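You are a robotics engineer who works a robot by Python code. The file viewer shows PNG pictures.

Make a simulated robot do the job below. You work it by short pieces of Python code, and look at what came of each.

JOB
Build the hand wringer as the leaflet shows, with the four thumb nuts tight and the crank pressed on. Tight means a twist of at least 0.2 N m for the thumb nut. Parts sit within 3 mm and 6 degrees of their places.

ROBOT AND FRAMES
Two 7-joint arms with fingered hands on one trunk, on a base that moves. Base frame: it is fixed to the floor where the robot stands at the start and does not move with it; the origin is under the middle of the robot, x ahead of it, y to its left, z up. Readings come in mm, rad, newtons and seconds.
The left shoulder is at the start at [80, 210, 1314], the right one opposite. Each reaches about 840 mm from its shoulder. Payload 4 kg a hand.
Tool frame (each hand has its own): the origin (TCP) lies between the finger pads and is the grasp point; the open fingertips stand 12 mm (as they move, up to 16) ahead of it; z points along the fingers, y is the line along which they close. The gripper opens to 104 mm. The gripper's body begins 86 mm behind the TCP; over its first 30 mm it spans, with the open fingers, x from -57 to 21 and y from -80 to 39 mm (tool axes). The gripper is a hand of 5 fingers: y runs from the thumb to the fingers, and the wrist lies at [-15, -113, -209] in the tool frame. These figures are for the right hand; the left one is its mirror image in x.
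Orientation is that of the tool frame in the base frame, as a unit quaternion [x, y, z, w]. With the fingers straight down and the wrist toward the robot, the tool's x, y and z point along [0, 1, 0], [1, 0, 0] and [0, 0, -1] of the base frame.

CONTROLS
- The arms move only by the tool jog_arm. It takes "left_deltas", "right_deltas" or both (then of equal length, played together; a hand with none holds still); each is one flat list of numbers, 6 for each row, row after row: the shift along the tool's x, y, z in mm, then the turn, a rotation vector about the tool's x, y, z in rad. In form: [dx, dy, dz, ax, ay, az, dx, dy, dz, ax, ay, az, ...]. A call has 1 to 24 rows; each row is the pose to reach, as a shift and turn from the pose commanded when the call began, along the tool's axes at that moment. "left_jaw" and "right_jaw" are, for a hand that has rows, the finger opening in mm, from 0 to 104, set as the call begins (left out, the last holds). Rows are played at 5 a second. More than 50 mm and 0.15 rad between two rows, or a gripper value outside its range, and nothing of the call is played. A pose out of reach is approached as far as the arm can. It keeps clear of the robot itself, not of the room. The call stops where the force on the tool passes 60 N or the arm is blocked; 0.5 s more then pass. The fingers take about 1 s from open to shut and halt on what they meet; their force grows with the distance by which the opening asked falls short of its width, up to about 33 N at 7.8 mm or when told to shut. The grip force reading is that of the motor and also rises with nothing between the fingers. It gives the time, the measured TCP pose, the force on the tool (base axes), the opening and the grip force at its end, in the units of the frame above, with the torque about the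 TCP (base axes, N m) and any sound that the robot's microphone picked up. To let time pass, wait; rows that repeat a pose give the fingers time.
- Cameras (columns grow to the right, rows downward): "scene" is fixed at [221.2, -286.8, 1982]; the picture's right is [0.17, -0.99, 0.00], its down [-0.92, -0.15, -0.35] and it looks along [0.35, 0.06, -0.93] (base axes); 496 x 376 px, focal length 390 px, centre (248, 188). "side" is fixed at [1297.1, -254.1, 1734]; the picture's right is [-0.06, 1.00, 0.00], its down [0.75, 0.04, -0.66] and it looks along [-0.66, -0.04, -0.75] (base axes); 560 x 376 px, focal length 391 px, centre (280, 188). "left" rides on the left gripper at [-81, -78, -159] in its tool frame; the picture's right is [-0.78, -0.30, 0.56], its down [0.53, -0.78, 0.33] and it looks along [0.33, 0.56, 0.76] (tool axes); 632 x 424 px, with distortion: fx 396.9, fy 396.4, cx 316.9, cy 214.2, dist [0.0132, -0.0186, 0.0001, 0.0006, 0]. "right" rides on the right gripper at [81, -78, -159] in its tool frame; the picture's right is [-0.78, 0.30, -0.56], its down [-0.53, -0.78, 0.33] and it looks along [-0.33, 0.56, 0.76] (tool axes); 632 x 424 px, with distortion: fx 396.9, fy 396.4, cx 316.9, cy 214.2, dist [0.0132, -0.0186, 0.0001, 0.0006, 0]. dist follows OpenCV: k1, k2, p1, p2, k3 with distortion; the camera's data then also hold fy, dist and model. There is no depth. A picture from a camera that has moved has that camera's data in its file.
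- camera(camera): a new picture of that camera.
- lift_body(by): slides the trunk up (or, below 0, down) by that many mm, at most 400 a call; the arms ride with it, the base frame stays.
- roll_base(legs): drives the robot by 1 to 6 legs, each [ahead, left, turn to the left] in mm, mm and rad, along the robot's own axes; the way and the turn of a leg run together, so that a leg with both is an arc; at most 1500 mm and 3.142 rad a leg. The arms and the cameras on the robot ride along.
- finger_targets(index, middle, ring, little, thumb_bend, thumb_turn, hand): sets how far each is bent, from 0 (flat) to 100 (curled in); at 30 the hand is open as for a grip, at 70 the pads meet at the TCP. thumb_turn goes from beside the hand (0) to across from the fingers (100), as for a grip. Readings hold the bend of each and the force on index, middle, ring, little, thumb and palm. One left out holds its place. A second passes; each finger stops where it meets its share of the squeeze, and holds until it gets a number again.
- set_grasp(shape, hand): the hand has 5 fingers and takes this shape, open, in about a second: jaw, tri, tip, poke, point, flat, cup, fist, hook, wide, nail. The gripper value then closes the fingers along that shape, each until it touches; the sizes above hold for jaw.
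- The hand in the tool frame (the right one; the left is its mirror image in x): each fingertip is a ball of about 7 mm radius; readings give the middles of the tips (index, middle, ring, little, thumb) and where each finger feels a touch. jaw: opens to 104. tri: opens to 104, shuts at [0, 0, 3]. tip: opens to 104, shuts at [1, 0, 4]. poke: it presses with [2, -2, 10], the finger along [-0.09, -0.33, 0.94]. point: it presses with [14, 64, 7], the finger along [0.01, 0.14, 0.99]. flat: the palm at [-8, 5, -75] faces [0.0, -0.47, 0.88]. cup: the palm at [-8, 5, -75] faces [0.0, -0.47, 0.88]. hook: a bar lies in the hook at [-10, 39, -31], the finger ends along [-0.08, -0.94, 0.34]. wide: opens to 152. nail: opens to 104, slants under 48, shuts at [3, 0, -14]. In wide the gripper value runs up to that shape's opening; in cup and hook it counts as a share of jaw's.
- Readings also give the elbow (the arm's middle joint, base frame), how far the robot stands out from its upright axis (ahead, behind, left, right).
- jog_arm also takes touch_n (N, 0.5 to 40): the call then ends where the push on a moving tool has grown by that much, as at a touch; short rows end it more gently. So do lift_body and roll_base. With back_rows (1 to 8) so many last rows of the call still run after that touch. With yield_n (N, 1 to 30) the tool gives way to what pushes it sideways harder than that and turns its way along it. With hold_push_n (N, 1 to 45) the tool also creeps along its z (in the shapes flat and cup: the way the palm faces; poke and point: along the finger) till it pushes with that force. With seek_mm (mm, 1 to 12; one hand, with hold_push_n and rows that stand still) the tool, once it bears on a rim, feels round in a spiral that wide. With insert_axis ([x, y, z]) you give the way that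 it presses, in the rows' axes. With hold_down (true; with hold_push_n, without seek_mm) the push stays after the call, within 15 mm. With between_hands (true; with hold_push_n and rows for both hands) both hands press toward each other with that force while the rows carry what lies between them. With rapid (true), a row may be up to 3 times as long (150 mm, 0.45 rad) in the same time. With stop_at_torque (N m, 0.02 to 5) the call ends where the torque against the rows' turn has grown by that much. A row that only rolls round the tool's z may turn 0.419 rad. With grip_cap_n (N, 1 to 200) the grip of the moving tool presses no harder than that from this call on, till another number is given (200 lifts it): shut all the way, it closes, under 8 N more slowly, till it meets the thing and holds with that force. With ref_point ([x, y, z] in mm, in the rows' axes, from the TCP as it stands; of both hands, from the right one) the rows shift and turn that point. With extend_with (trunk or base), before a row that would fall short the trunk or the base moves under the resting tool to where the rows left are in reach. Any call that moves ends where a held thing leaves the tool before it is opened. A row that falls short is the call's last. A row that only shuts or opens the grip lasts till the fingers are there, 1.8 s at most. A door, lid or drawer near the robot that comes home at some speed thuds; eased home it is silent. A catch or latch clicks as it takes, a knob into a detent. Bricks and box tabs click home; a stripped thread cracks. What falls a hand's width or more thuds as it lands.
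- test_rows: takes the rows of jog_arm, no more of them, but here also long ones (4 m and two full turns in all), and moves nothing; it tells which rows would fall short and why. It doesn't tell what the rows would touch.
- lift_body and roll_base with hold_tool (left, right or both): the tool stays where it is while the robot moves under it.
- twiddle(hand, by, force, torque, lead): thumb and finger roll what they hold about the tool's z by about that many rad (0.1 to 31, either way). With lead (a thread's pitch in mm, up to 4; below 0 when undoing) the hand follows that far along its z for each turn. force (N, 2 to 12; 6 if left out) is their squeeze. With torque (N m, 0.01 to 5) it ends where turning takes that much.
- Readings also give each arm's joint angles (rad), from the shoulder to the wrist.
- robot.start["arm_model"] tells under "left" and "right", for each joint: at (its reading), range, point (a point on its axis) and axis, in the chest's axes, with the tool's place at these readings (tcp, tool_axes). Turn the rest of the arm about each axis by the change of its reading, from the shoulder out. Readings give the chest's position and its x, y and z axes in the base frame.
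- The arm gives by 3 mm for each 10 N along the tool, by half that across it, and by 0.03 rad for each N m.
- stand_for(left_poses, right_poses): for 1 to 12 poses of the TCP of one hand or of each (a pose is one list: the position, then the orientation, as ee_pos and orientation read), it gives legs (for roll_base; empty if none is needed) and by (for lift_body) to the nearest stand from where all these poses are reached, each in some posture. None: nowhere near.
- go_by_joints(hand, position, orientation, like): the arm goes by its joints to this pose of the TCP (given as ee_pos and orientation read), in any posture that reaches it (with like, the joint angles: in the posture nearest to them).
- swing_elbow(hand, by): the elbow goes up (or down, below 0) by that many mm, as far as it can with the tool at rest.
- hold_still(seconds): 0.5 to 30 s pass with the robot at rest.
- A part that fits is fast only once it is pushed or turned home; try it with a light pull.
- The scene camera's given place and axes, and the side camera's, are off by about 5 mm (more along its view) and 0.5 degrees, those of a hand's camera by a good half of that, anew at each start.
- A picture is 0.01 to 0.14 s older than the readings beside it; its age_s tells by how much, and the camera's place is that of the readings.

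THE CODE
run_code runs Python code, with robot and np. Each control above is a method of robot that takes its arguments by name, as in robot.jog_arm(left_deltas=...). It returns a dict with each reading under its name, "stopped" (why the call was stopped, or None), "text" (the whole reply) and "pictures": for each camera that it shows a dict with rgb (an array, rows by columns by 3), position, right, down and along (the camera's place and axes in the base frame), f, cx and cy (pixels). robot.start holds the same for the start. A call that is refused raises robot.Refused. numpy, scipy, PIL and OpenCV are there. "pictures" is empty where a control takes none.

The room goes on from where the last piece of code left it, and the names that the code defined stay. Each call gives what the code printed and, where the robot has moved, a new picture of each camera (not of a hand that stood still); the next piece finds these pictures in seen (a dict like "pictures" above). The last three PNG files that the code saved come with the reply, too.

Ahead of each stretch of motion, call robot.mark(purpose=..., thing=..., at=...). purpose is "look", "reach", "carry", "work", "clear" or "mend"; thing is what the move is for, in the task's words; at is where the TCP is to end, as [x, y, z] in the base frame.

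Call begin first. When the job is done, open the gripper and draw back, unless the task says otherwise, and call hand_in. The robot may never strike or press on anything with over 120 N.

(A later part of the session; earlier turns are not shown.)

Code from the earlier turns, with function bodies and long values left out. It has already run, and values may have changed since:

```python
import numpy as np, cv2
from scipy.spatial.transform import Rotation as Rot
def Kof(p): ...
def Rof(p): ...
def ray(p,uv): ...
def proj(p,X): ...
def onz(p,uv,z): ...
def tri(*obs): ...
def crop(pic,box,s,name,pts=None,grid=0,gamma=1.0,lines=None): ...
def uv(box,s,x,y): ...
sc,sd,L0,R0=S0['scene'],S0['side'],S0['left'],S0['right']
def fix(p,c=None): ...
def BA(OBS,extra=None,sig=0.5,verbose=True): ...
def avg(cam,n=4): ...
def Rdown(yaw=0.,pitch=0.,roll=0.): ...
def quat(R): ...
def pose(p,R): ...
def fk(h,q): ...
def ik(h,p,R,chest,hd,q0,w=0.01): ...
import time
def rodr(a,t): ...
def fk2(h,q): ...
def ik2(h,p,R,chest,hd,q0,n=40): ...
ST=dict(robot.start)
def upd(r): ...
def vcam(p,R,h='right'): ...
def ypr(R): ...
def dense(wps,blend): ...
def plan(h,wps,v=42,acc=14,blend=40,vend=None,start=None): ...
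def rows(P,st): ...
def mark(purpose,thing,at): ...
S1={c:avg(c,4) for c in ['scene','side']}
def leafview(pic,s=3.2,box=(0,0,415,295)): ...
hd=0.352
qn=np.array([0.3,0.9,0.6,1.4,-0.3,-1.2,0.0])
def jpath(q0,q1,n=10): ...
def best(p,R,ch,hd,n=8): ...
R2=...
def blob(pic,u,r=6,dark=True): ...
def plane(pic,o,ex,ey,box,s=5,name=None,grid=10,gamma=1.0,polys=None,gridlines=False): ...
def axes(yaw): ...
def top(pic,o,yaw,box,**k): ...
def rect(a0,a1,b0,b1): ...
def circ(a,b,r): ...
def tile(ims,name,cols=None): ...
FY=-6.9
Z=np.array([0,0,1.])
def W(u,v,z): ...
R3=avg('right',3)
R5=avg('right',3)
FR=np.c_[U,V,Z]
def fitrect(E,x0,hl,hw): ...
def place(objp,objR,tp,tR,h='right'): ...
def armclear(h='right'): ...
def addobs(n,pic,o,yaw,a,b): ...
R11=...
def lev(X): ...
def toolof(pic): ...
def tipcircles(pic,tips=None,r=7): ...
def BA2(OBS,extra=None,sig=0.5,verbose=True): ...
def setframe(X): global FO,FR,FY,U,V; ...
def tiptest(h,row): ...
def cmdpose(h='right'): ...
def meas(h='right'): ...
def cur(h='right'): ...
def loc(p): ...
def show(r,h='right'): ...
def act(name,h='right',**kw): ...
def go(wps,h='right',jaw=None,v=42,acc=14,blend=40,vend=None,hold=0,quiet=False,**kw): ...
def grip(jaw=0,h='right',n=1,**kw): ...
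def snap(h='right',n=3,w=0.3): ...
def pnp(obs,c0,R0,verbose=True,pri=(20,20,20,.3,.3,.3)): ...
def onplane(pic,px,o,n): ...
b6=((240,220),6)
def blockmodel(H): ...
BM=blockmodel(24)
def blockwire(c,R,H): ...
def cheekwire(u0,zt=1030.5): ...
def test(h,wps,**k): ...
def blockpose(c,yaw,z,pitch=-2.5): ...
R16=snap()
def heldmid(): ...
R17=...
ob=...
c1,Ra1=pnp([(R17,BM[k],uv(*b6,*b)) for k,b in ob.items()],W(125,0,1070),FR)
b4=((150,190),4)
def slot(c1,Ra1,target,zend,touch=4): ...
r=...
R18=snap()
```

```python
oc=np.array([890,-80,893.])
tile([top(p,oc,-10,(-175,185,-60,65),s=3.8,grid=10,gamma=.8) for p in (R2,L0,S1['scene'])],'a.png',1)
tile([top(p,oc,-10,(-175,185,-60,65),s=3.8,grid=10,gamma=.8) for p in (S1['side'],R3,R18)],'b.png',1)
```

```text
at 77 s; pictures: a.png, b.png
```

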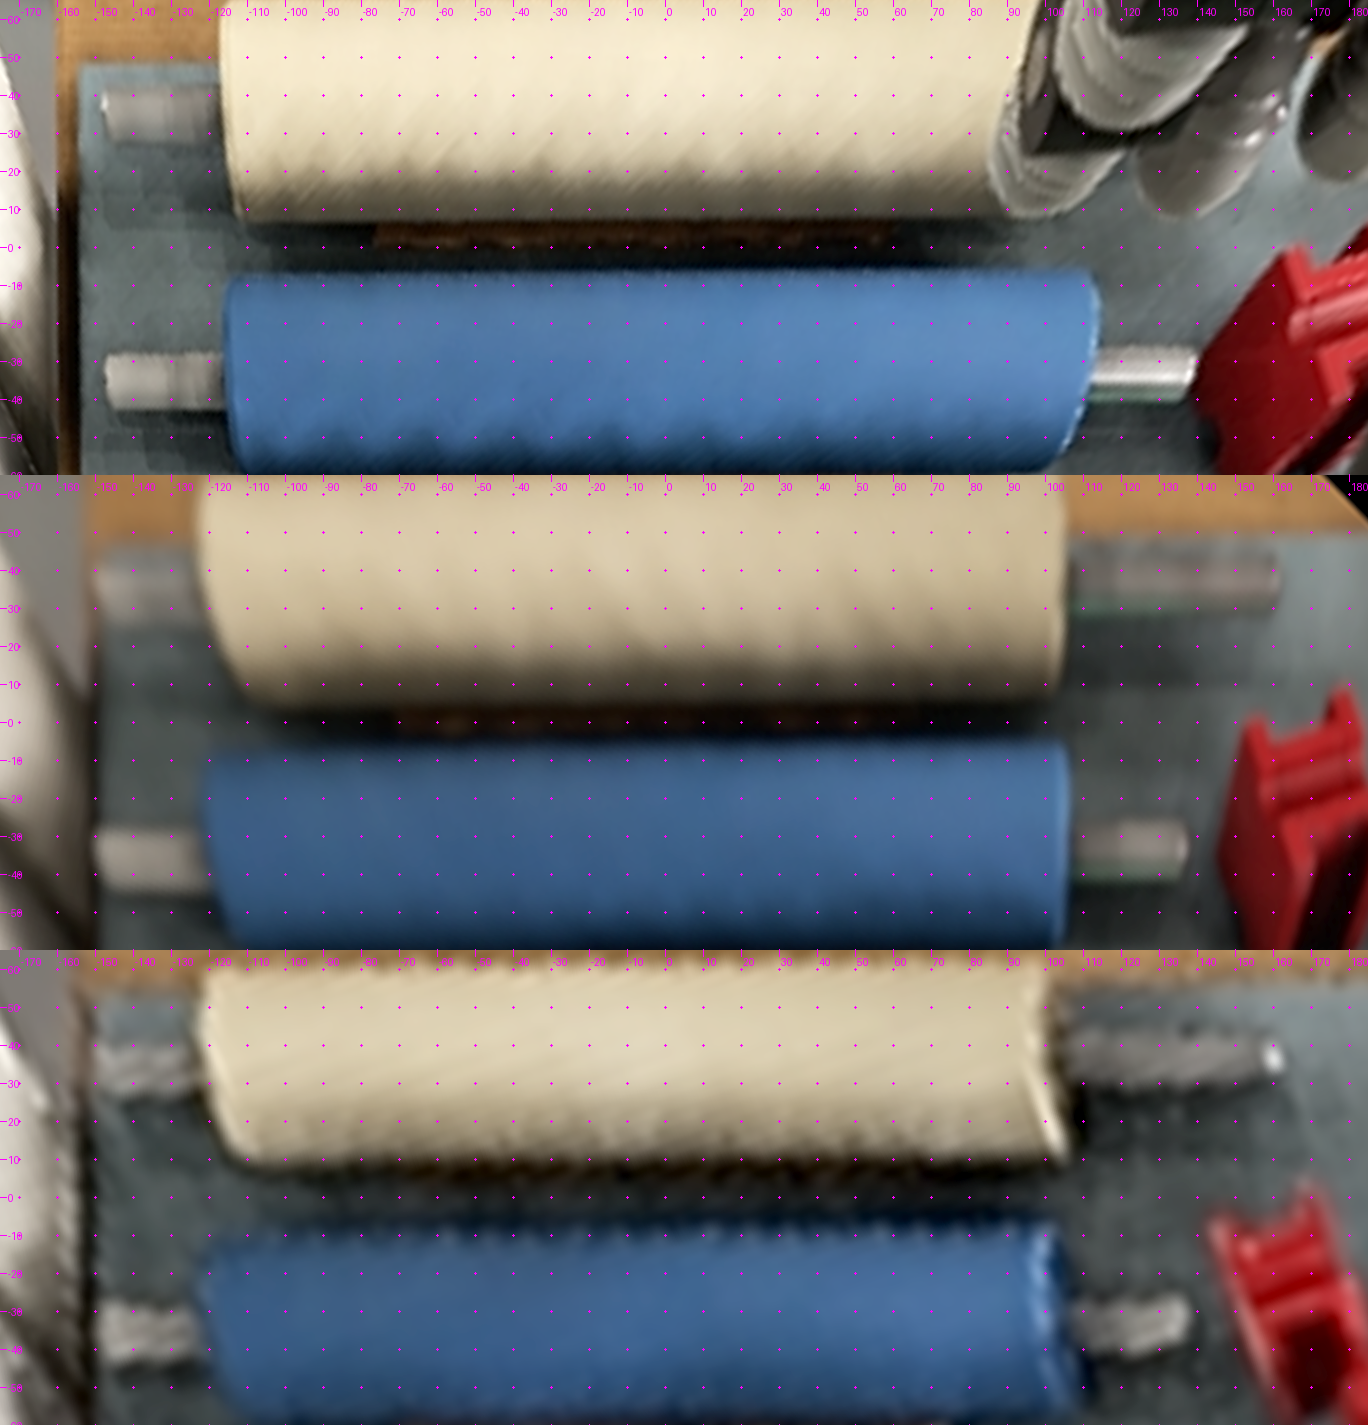

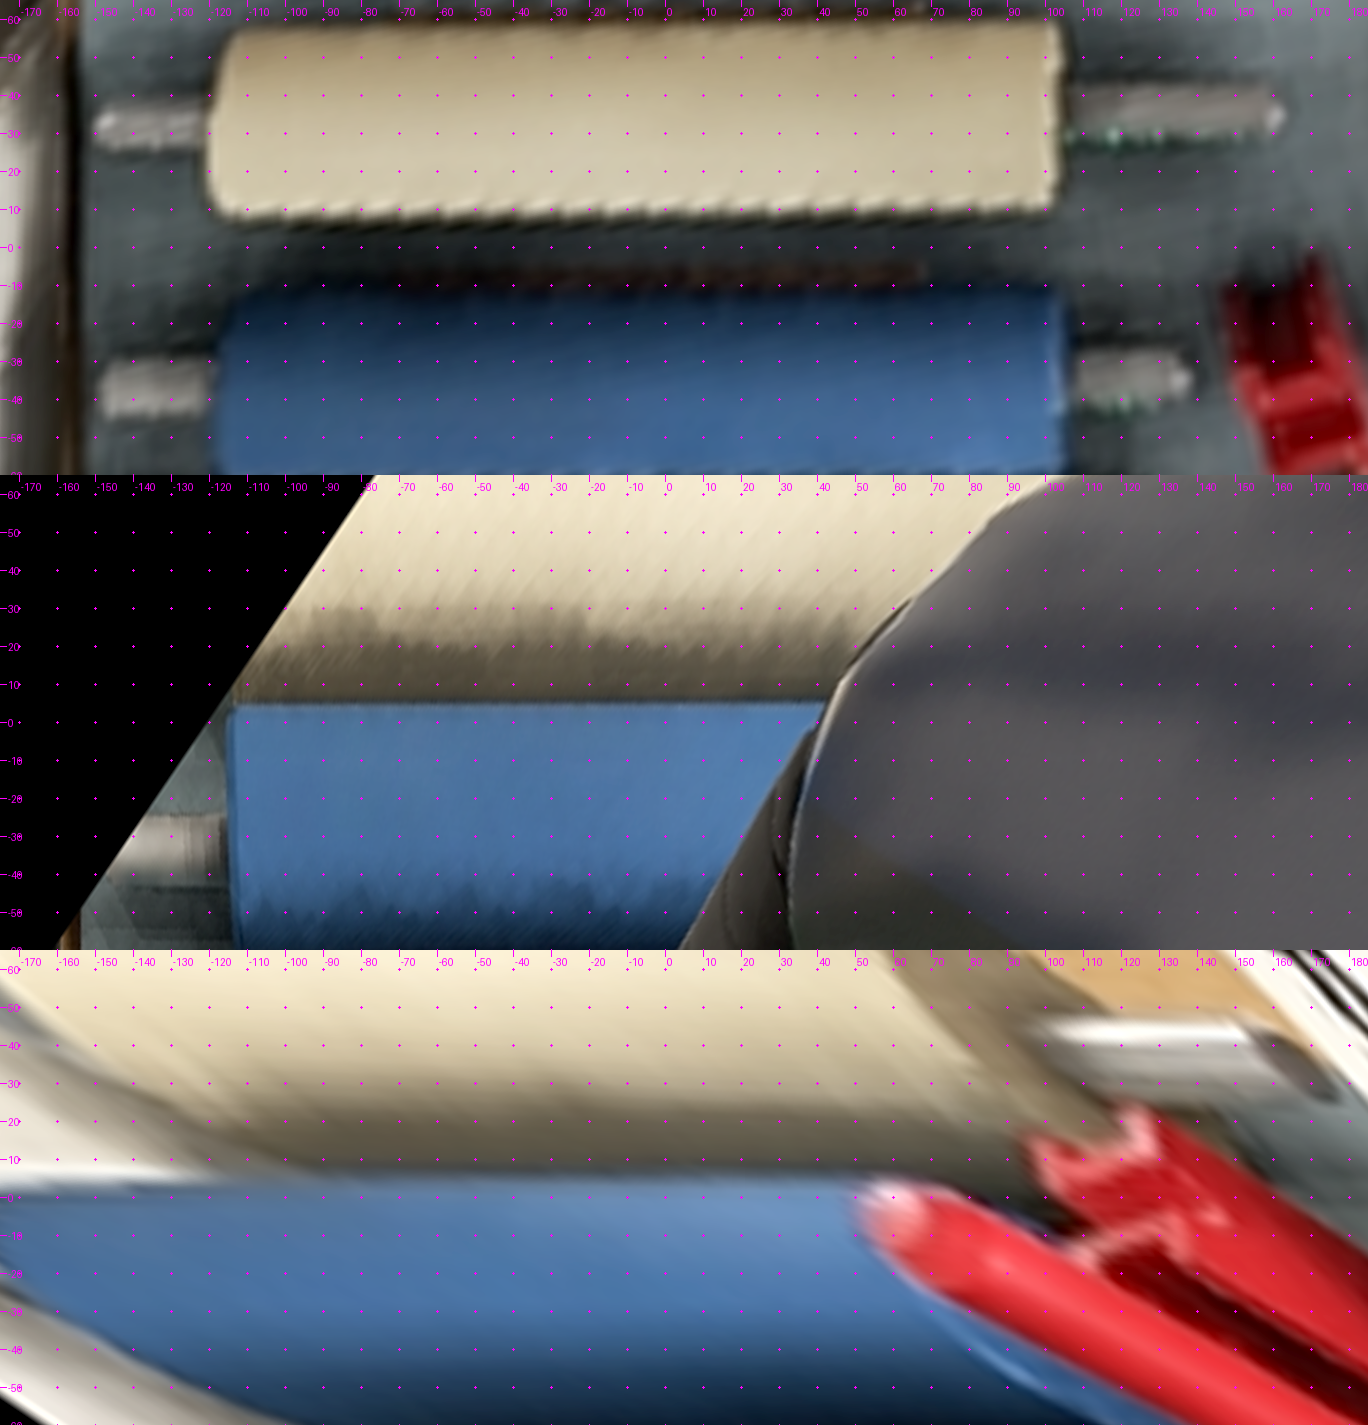

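```python
def intool(pic,px,x):
    p,R=toolof(pic); return (R.T@(onplane(pic,px,p+R[:,0]*x,R[:,0])-p)).round(1)
print('open104 idx DIP,PIP,MCP',intool(R2,(333,173),13),intool(R2,(353,164),14),intool(R2,(405,175),17),'thumb IP',intool(R2,(269,390),9))
print('w46 idx DIP,PIP',intool(R11,(319,199),13),intool(R11,(351,170),14),'thumb IP',intool(R11,(284,353),9))
print('w20 idx',intool(R3,(307,218),15.5),intool(R3,(340,182),16),'thumb',intool(R3,(294,321),9))
print('w0 idx',intool(R5,(300,231),15.5),intool(R5,(335,194),16),'thumb',intool(R5,(301,295),9))
tile([crop(R2,(230,110,500,424),2.6,None,gamma=.5,grid=20),crop(R16,(230,110,500,424),2.6,None,gamma=.5,grid=20)],'a.png')
```

```text
open104 idx DIP,PIP,MCP [13.  57.  -9.2] [ 14.   50.2 -29.8] [ 17.   14.5 -75.4] thumb IP [  9.  -54.1 -15.5]
w46 idx DIP,PIP [13.  41.  -4.2] [ 14.   46.1 -29.9] thumb IP [  9.  -40.3 -17.1]
w20 idx [15.5 26.5 -4.6] [ 16.   38.3 -27.2] thumb [  9.  -27.  -16.1]
w0 idx [15.5 19.3 -2.4] [ 16.   31.1 -26.5] thumb [  9.  -14.8 -14.1]
at 77 s; pictures: a.png
```

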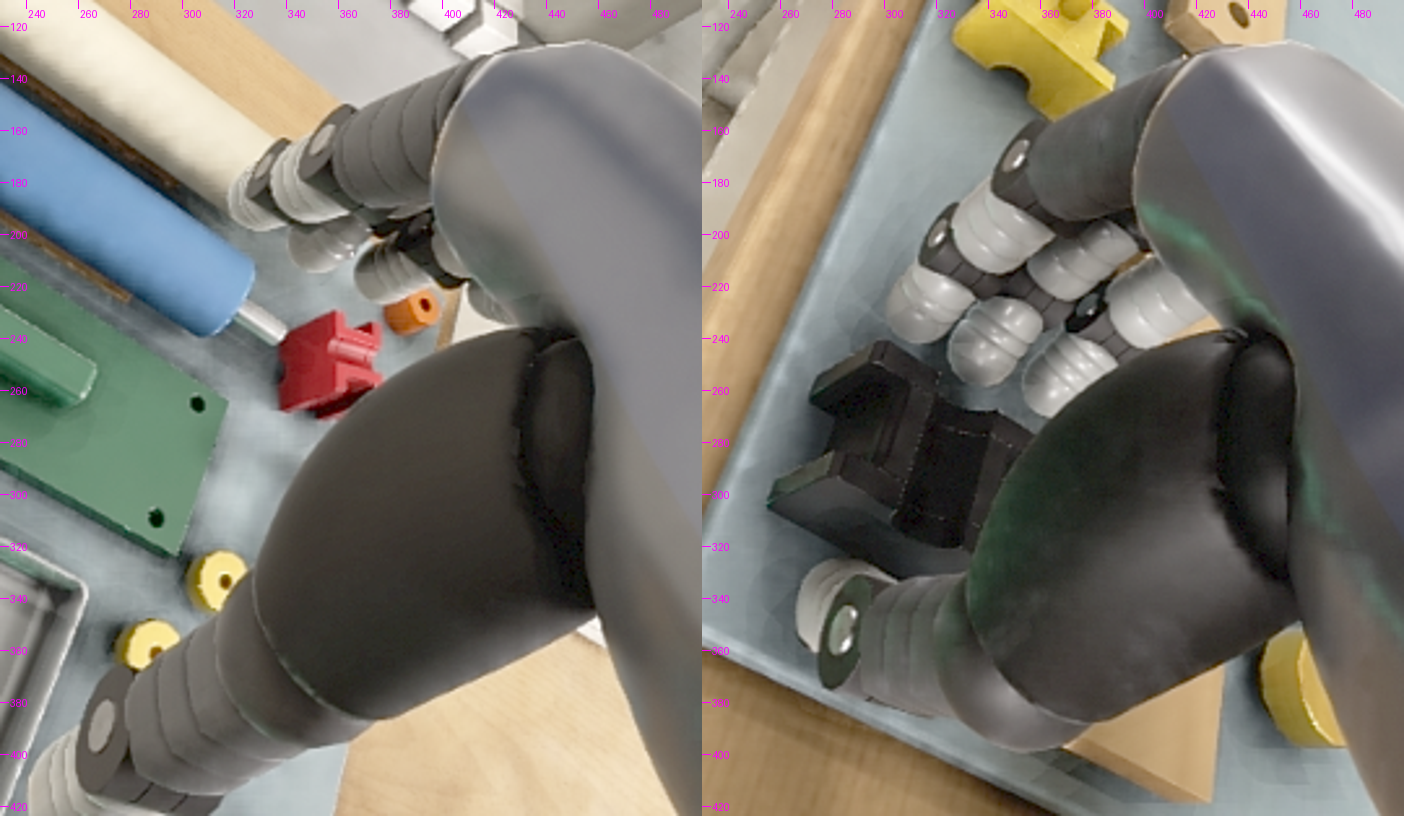

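```python
u96,v96=axes(-9.6); uu,vv=axes(-10)
CR=oc+(-6)*uu+34.3*vv; CR[2]=894
g=CR+4*u96+1.3*v96; Rg=Rdown(-9.6,2)
p,R=cur()
w=[(p+Z*120,R,25),([640,-380,1170],Rdown(35),120),(g+Z*260,Rg)]
t=test('right',w)
q,e,Pj,m=ik2('right',g,Rg,np.array([148,-152,1222.]),0.352,qn); print(q,e,Pj[3])
if 'every row' in t:
    mark('reach','cream roller',g)
    r=go(w); print(r['right_joint angles'])
    r=act('set_grasp',shape='tri',hand='right')
    r=act('lift_body',by=-200); print(r['right_joint angles'],r['chest position'])
    R19=snap()
    tile([top(R19,CR,-9.6,(-160,180,-100,60),s=4,grid=10,gamma=.8,polys=[rect(-110,110,-22,22),rect(-143,167.5,-6,6)])],'a.png')
```

```text
22 rows: right hand would fall short: row 15, 16, 17, 18, 19, 20, 21, 22 (row 15: joint 1, 2 at its end (1 is at the shoulder); short by 27.0 mm and 0.052 rad; another posture of the arm reaches the last pose; with extend_with the robot looks for a place from which the rows are in reach)
[-0.12  1.25  0.37  0.26 -0.71 -0.99  0.67] 1.4878167242563876e-07 [ 536.9  -187.09 1111.45]
at 77 s; pictures: scene, side
```

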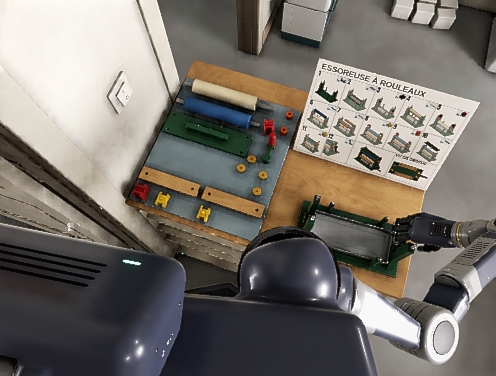

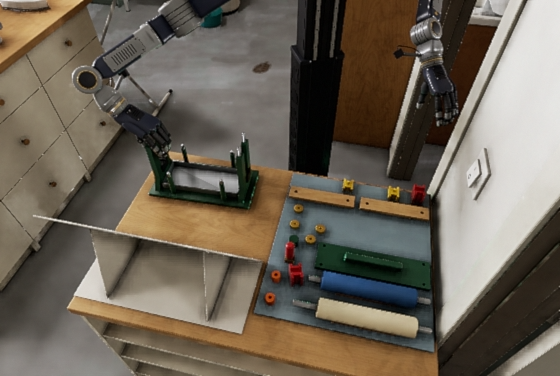

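```python
for mid in [([540,-330,1110],Rdown(65),80),([560,-230,1100],Rdown(60),80),([600,-250,1110],Rdown(45),100),([560,-150,1080],Rdown(70),80)]:
    w=[(p+Z*120,R,25),mid,(g+Z*260,Rg)]
    t=test('right',w)
```

```text
24 rows: right hand would fall short: row 17, 18, 19, 20, 21, 22, 23, 24 (row 17: joint 1, 2 at its end (1 is at the shoulder); short by 37.0 mm and 0.105 rad; another posture of the arm reaches the last pose; with extend_with the robot looks for a place from which the rows are in reach)
24 rows: right hand would fall short: row 16, 17, 18, 19, 20, 21, 22, 23, 24 (row 16: joint 1 at its end (1 is at the shoulder); short by 10.0 mm and 0.035 rad; another posture of the arm reaches the last pose; with extend_with the robot looks for a place from which the rows are in reach)
23 rows: right hand would fall short: row 16, 17, 18, 19, 20, 21, 22, 23 (row 16: joint 1 at its end (1 is at the shoulder); short by 38.0 mm and 0.105 rad; another posture of the arm reaches the last pose; with extend_with the robot looks for a place from which the rows are in reach)
26 rows: right hand would fall short: row 16, 17, 18, 19, 20, 21, 22, 23, 24 (row 16: joint 1 at its end (1 is at the shoulder); short by 42.0 mm and 0.14 rad; another posture of the arm reaches the last pose; with extend_with the robot looks for a place from which the rows are in reach)
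at 77 s; pictures: scene, side
```

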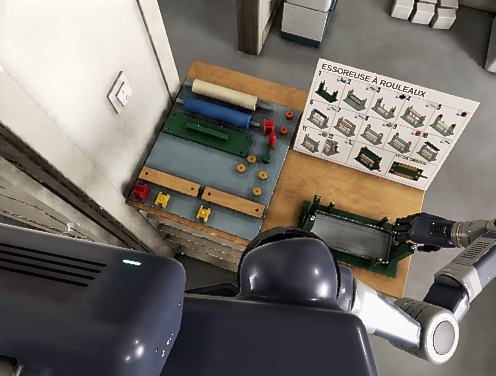

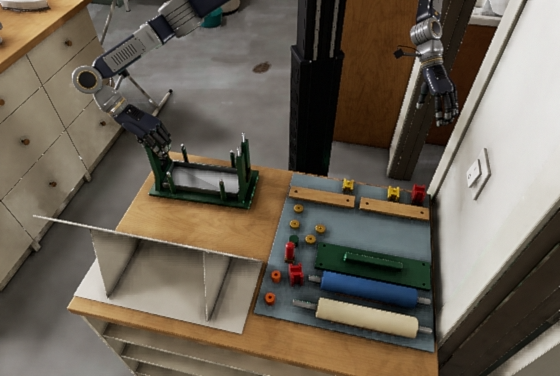

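```python
ch=np.array(ST['chest position']); qs=np.array(ST['right_joint angles'])
qa,e,_,m=ik2('right',p+Z*130,R,ch,hd,qs); print(qa,e,m)
for q0_ in ([-0.15,1.2,0.4,0.35,-0.7,-1.0,0.65],[-0.4,1.4,1.5,0.5,-1.5,-1.0,0.3]):
    qb,e,_,m=ik2('right',g+Z*260,Rg,ch,hd,np.array(q0_)); print(qb,e,m); jpath(qa,qb)
```

```text
[-1.16 -1.15  1.92  1.01  1.67 -1.94 -1.93] 3.3416625981129937 0.0
[-0.15  1.3   0.41  0.37 -0.72 -1.12  0.59] 2.942176236196377e-09 0.3346827293542956
0.0 tcp [ 501. -648. 1118.] z [-0.01  0.05 -1.  ] wrist [ 494. -773. 1321.] elb [ 256. -591. 1296.]
0.1 tcp [ 422. -601.  990.] z [-0.37  0.17 -0.91] wrist [ 456. -744. 1178.] elb [ 234. -549. 1236.]
0.2 tcp [ 354. -511.  894.] z [-0.64  0.29 -0.71] wrist [ 430. -670. 1056.] elb [ 224. -493. 1187.]
0.3 tcp [ 313. -400.  835.] z [-0.81  0.33 -0.48] wrist [ 426. -563.  967.] elb [ 229. -430. 1151.]
0.4 tcp [ 307. -286.  805.] z [-0.9   0.29 -0.32] wrist [ 449. -441.  918.] elb [ 249. -363. 1129.]
0.5 tcp [ 337. -184.  798.] z [-0.94  0.21 -0.26] wrist [ 497. -319.  913.] elb [ 284. -300. 1124.]
0.6 tcp [ 404. -103.  809.] z [-0.93  0.13 -0.33] wrist [ 563. -213.  949.] elb [ 330. -245. 1136.]
0.7 tcp [509. -47. 840.] z [-0.86  0.09 -0.49] wrist [ 639. -133. 1021.] elb [ 384. -203. 1164.]
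0.8 tcp [643. -22. 901.] z [-0.7   0.07 -0.71] wrist [ 713.  -85. 1120.] elb [ 441. -178. 1207.]
0.9 tcp [ 791.  -34. 1003.] z [-0.42  0.05 -0.91] wrist [ 776.  -69. 1239.] elb [ 493. -170. 1262.]
1.0 tcp [ 925.  -84. 1154.] z [-0.03  0.01 -1.  ] wrist [ 818.  -81. 1367.] elb [ 536. -178. 1327.]
[-0.25  1.4   1.2   0.37 -1.44 -1.    0.51] 5.2970361390894755e-09 0.3346181365737116
0.0 tcp [ 501. -648. 1118.] z [-0.01  0.05 -1.  ] wrist [ 494. -773. 1321.] elb [ 256. -591. 1296.]
0.1 tcp [ 428. -618.  991.] z [-0.34  0.13 -0.93] wrist [ 454. -750. 1188.] elb [ 237. -547. 1233.]
0.2 tcp [ 362. -544.  891.] z [-0.61  0.23 -0.76] wrist [ 428. -686. 1071.] elb [ 230. -488. 1181.]
0.3 tcp [ 320. -444.  822.] z [-0.79  0.29 -0.55] wrist [ 422. -590.  981.] elb [ 237. -419. 1145.]
0.4 tcp [ 309. -336.  784.] z [-0.88  0.28 -0.38] wrist [ 442. -475.  925.] elb [ 258. -348. 1127.]
0.5 tcp [ 336. -235.  770.] z [-0.93  0.21 -0.31] wrist [ 487. -356.  910.] elb [ 293. -280. 1127.]
0.6 tcp [ 402. -150.  779.] z [-0.92  0.14 -0.36] wrist [ 553. -246.  937.] elb [ 338. -220. 1145.]
0.7 tcp [506. -88. 811.] z [-0.86  0.08 -0.51] wrist [ 630. -159. 1002.] elb [ 389. -174. 1181.]
0.8 tcp [641. -53. 878.] z [-0.7   0.05 -0.72] wrist [ 708. -101. 1101.] elb [ 441. -145. 1232.]
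0.9 tcp [790. -50. 990.] z [-0.42  0.04 -0.91] wrist [ 774.  -76. 1226.] elb [ 488. -134. 1295.]
1.0 tcp [ 925.  -84. 1154.] z [-0.03  0.01 -1.  ] wrist [ 818.  -81. 1367.] elb [ 523. -140. 1367.]
at 77 s; pictures: none, as the robot has not moved
```

```python
def ok(h,wps,**k):
    P=plan(h,wps,**k); idx=np.unique(np.linspace(0,len(P)-1,min(24,len(P))).round().astype(int))
    t=robot.test_rows(**{h+'_deltas':rows([P[i] for i in idx],cur(h))})['text'].split('\n')[0]; return len(P),t
t0=time.time()
for mids in [[([600,-500,1110],Rdown(0),80)],[([620,-400,1110],Rdown(-20),80)],[([650,-350,1100],Rdown(0),80)],[([560,-330,1110],Rdown(30),50),([650,-230,1020],Rdown(0),80)],[([680,-560,1130],Rdown(30),80)],[([560,-560,1110],Rdown(0),80),([700,-400,1130],Rdown(-40),80)],[([540,-300,1100],Rdown(70),50),([600,-120,980],Rdown(40),80)]]:
    n,t=ok('right',[(p+Z*120,R,25)]+mids+[(g+Z*260,Rg)]); print([m[0] for m in mids],n,t[:150],round(time.time()-t0))
```

```text
[[600, -500, 1110]] 27 right hand would fall short: row 17, 18, 19, 20, 21, 22, 23, 24 (row 17: joint 1, 2 at its end (1 is at the shoulder); short by 12.0 mm and 0.0 rad; a 1
[[620, -400, 1110]] 27 right hand would fall short: row 17, 18, 19, 20, 21, 22, 23, 24 (row 17: joint 1 at its end (1 is at the shoulder); short by 31.0 mm and 0.017 rad; an 1
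[[650, -350, 1100]] 24 right hand would fall short: row 16, 17, 18, 19, 20, 21, 22, 23, 24 (row 16: joint 1 at its end (1 is at the shoulder); short by 14.0 mm and 0.0 rad;  2
[[560, -330, 1110], [650, -230, 1020]] 24 every row is in reach 2
[[680, -560, 1130]] 23 right hand would fall short: row 16, 17, 18, 19, 20, 21, 22, 23 (row 16: joint 1, 2 at its end (1 is at the shoulder); short by 44.0 mm and 0.052 rad; 3
[[560, -560, 1110], [700, -400, 1130]] 29 right hand would fall short: row 17, 18, 19, 20, 21, 22, 23, 24 (row 17: joint 1, 2 at its end (1 is at the shoulder); short by 19.0 mm and 0.0 rad; a 4
[[540, -300, 1100], [600, -120, 980]] 27 every row is in reach 4
at 77 s; pictures: scene, side
```

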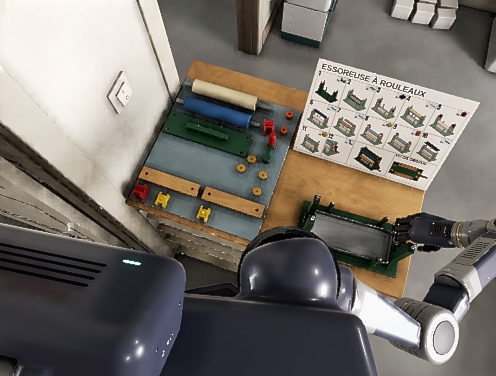

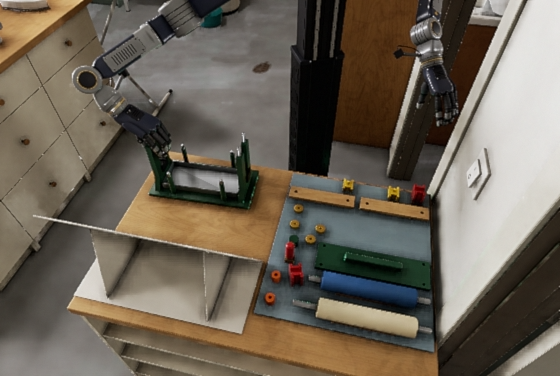

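```python
w=[(p+Z*122,R,25),([560,-330,1112],Rdown(30),50),([650,-230,1020],Rdown(0),80),(g+Z*260,Rg)]
n,t=ok('right',w); print(n,t)
if 'every row' in t:
    mark('reach','cream roller',g)
    r=go(w); print(r['right_joint angles'])
    if not r['stopped'] and 'short' not in r['text']:
        r=act('set_grasp',shape='tri',hand='right')
        r=act('lift_body',by=-200); print(r['right_joint angles'],r['chest position'])
        R19=snap()
        tile([top(R19,CR,-9.6,(-160,180,-100,60),s=4,grid=10,gamma=.8,polys=[rect(-110,110,-22,22),rect(-143,167.5,-6,6)])],'a.png')
```

```text
24 every row is in reach
t 82.7 | cmd [ 925.44  -84.21 1154.  ] loc [-480.24  349.33 1154.  ] ypr [-9.6  2.   0. ] read-cmd [-2.24 -1.79 -1.2 ] [-0.32  0.14 -0.05] 
    F [0.2, -0.1, -1.3] T [0.04, 0.01, -0.02] w 46.4 ff [0.0, 0.0, 0.0, 0.0, 0.0, 0.0] elbow [524.5, -157.5, 1327.3]
[-0.22, 1.297, 0.679, 0.452, -0.946, -1.11, 0.518]
t 83.6 | cmd [ 925.44  -84.21 1154.  ] loc [-480.24  349.33 1154.  ] ypr [-9.6  2.   0. ] read-cmd [-1.94 -1.49 -1.  ] [-0.32  0.14 -0.05] 
    F [-0.2, 0.5, 0.7] T [0.01, 0.01, 0.02] w 96.3 ff [0.0, 0.0, 0.0, 0.0, 0.0, 0.0] elbow [525.4, -156.7, 1328.9]
t 86.7 | cmd [924.68 -84.91 953.91] loc [-479.45  348.65  953.91] ypr [-9.6  2.  -0.1] read-cmd [1.12 1.01 1.09] [-0.26  0.14 -0.05] 
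    F [0.3, 0.8, 0.0] T [0.02, -0.02, 0.01] w 96.4 ff [0.1, 0.1, 0.0, 0.1, 0.1, 0.0] elbow [528.5, -157.1, 1132.5]
[-0.222, 1.306, 0.709, 0.44, -0.974, -1.103, 0.52] [148.8, -150.4, 1222.9]
    pic-cmd [0.28 0.31 0.34] [-0.04 -0.03 -0.03]
at 89 s; pictures: scene, right, left, side, a.png
```

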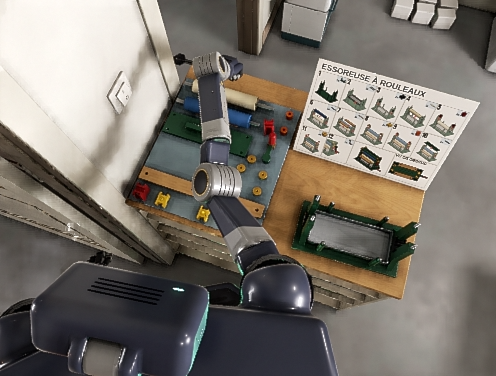

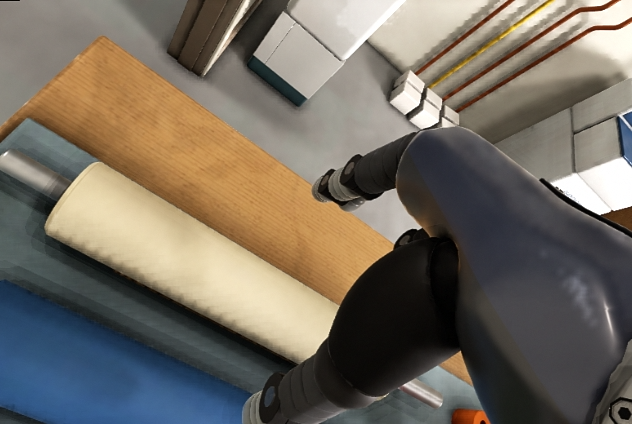

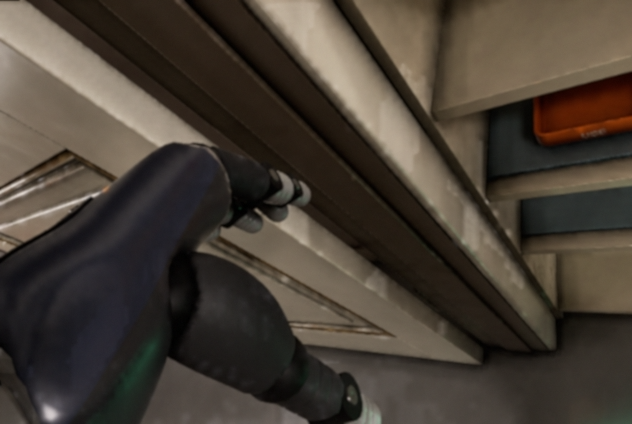

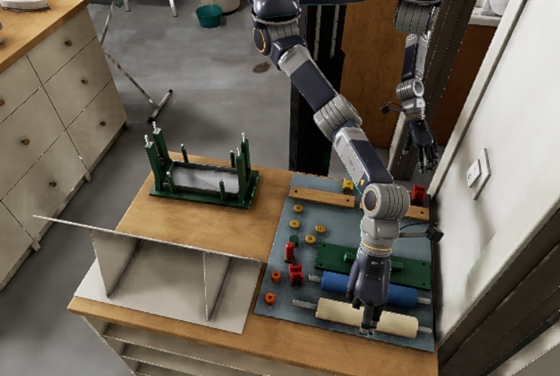

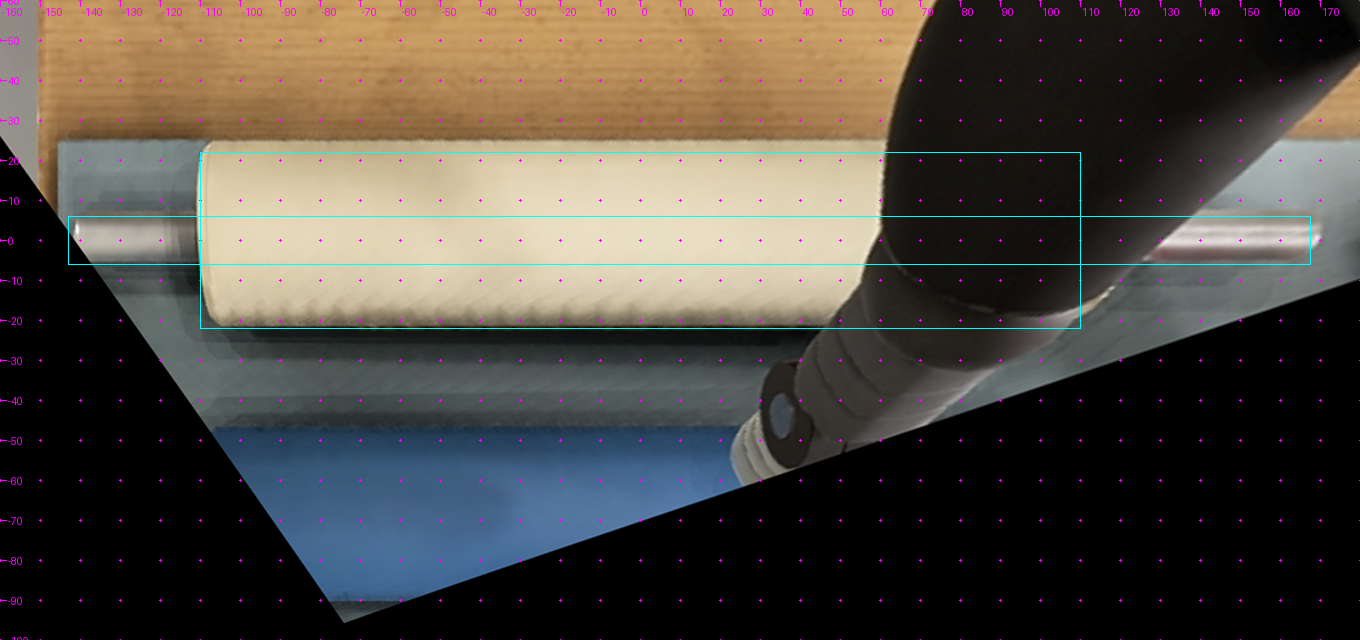

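```python
g=CR+5.5*u96+2.2*v96; g[2]=893.5
r=go([(g+Z*35,Rg)],v=9,acc=5,jaw=52,quiet=True)
r=go([(g,Rg)],v=8,acc=6,touch_n=5)
if not r['stopped']:
    r=grip(25,n=2)
R20=snap()
tile([top(R20,CR,-9.6,(-160,180,-80,60),s=4,grid=10,gamma=.8,polys=[rect(-107.7,110.7,-21,23),rect(-141.5,168.5,-5,7)])],'a.png')
```

```text
t 94.0 | cmd [926.07 -85.84 893.5 ] loc [-478.7   350.15  893.5 ] ypr [-9.6  2.   0. ] read-cmd [-0.87 -0.86  0.9 ] [-0.32  0.14 -0.05] 
    F [0.6, 0.8, 0.1] T [-0.01, 0.0, -0.01] w 50.9 ff [0.1, 0.1, 0.0, 0.0, 0.0, 0.0] elbow [528.1, -170.9, 1114.9]
t 95.5 | cmd [926.07 -85.84 893.5 ] loc [-478.7   350.15  893.5 ] ypr [-9.6  2.   0. ] read-cmd [ 0.43 -0.96 -0.9 ] [-0.32  0.14  0.11] 
    F [-0.1, 0.2, -0.7] T [0.0, 0.01, 0.0] w 33.4 ff [16.1, 15.3, 0.0, 0.0, 31.5, 0.0] elbow [529.9, -167.5, 1114.8]
    tips [[7.4, 26.0, 4.0], [-10.7, 26.2, 2.7], [-25.2, -6.9, -63.4], [-36.2, -7.7, -68.2], [0.2, -24.8, 3.2]] [55.0, 55.0, 100.0, 100.0, 56.0, 100.0]
    pic-cmd [-0.44 -0.86  0.07] [-0.21 -0.06  0.09]
at 96 s; pictures: scene, right, side, a.png
```

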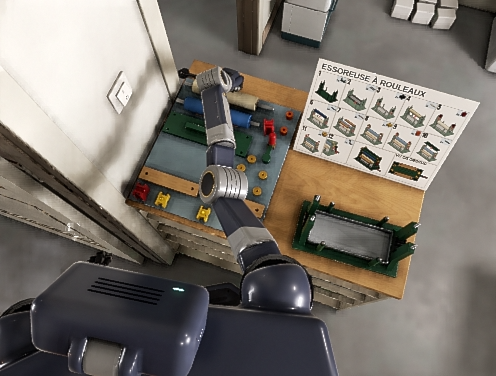

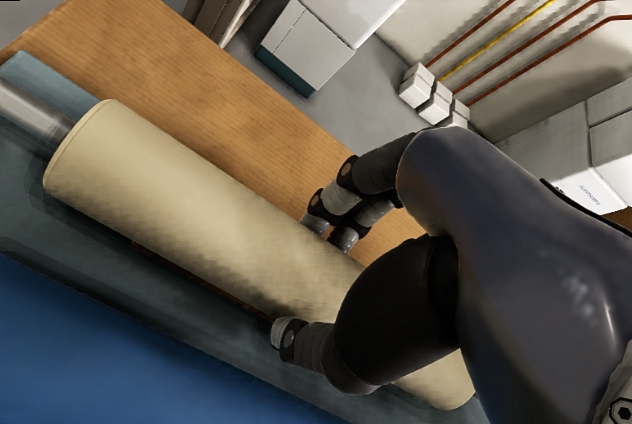

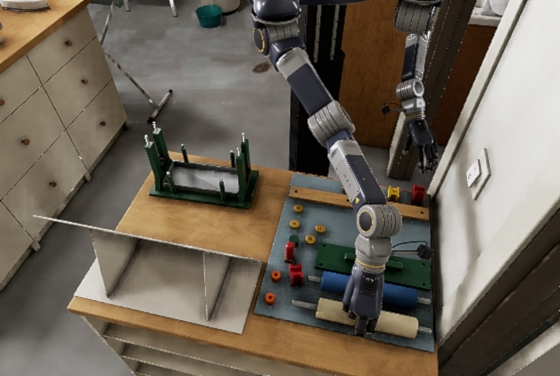

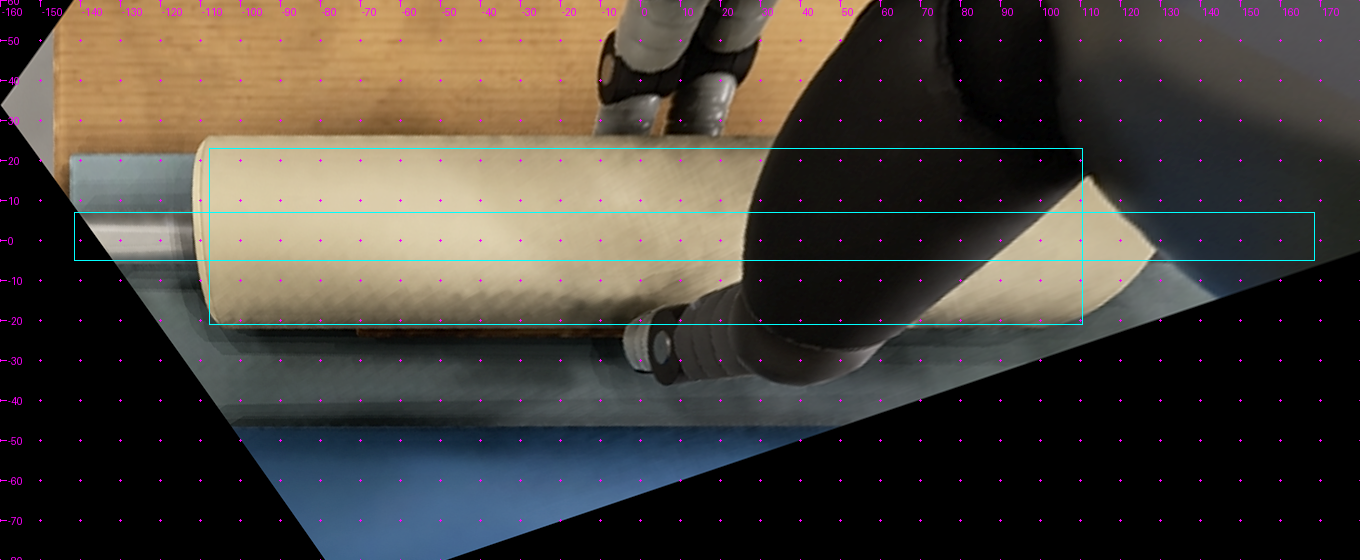

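```python
mark('carry','cream roller',W(4,0,942))
r=act('lift_body',by=200)
R21=snap()
p,R=cur()
if r['right_finger forces'][4]>15:
    w=[([760,-150,1115],Rdown(-9,2),80),(W(4,1,1110),Rdown(FY,2))]
    n,t=ok('right',w,v=36,acc=10); print(n,t)
tile([top(R21,CR+Z*(p[2]-893.5),-9.6,(-160,180,-80,60),s=4,grid=10,gamma=.8,polys=[rect(-107.7,110.7,-21,23),rect(-141.5,168.5,-5,7)])],'a.png')
```

```text
t 98.6 | cmd [ 926.1   -86.06 1093.46] loc [-478.48  350.2  1093.46] ypr [-9.6  1.9  0. ] read-cmd [ 1.5   0.36 -2.06] [-0.38  0.3  -0.04] 
    F [-0.8, -0.1, -6.9] T [-0.02, 0.01, 0.03] w 32.2 ff [15.4, 14.6, 0.0, 0.0, 29.8, 0.0] elbow [526.1, -169.7, 1313.0]
    pic-cmd [ 0.72  0.9  -0.19] [-0.1   0.15 -0.03]
20 every row is in reach
at 99 s; pictures: scene, right, left, side, a.png
```

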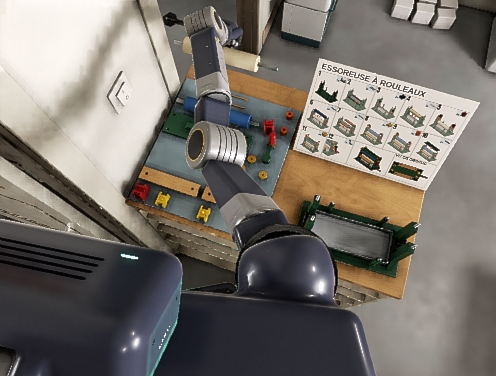

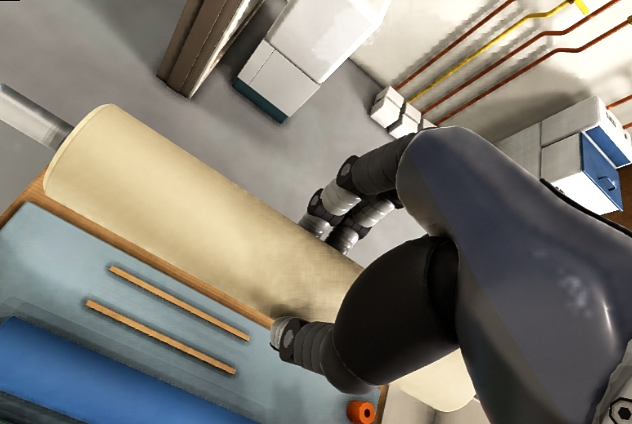

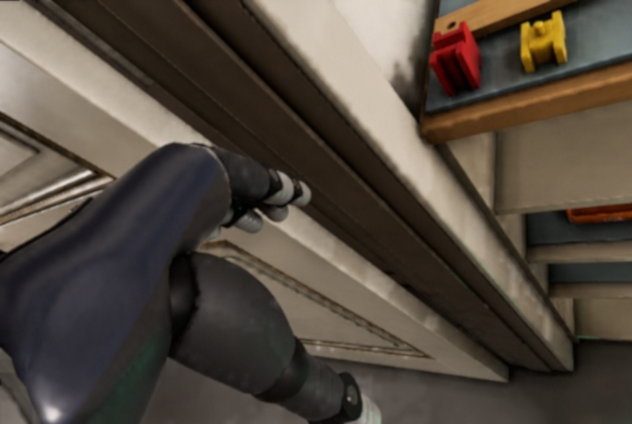

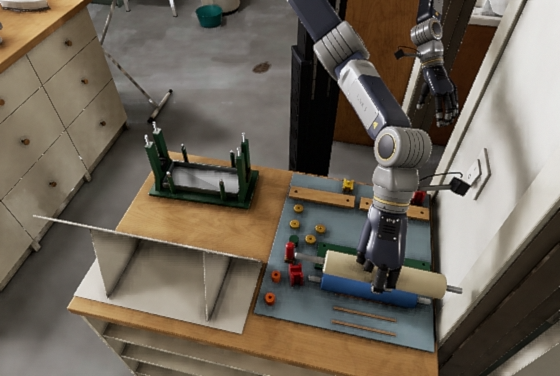

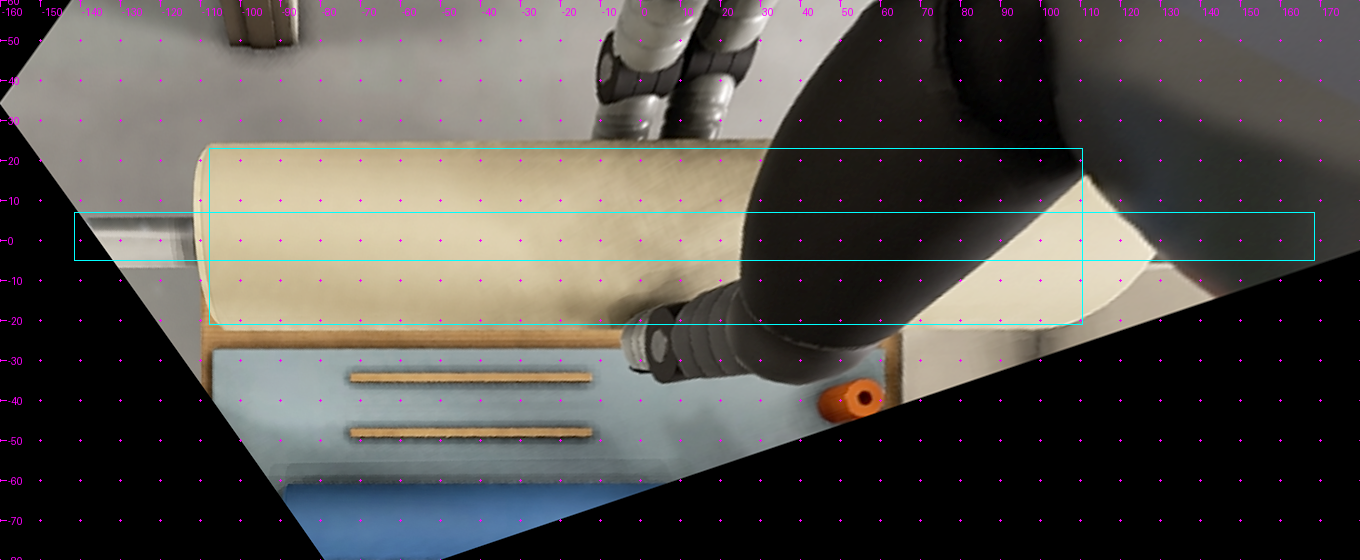

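```python
w=[([760,-150,1115],Rdown(-9,2),80),(W(4,1.5,1112),Rdown(FY,2),25),(W(4,1.5,1052),Rdown(FY,2))]
n,t=ok('right',w,v=34,acc=10,vend=6); print(n,t)
if 'every' in t:
    r=go(w,v=34,acc=10,vend=6); print(armclear())
    R22=snap(); S22={c:avg(c,3) for c in('scene','side')}
    tile([top(p,W(0,0,1051),FY,(-160,180,-50,50),s=4,grid=10,gamma=.8,polys=[rect(-109,109,-22,22),rect(-143,167,-6,6)]) for p in (R22,S22['side'],S22['scene'])],'a.png',1)
```

```text
24 every row is in reach
t 104.5 | cmd [ 523.83 -524.88 1052.  ] loc [   4.     1.5 1052. ] ypr [-6.7  2.   0. ] read-cmd [-0.03 -0.72  0.9 ] [-0.1   0.28  0.25] 
    F [0.8, 0.3, -6.7] T [-0.02, 0.01, -0.04] w 32.5 ff [15.6, 14.7, 0.0, 0.0, 29.8, 0.0] elbow [328.0, -275.1, 1130.2]
(array([ 326., -275., 1128.]), array([ 414., -527., 1267.]), 194)
    pic-cmd [-0.33  0.08  1.12] [0.18 0.16 0.25]
at 105 s; pictures: scene, right, side, a.png
```

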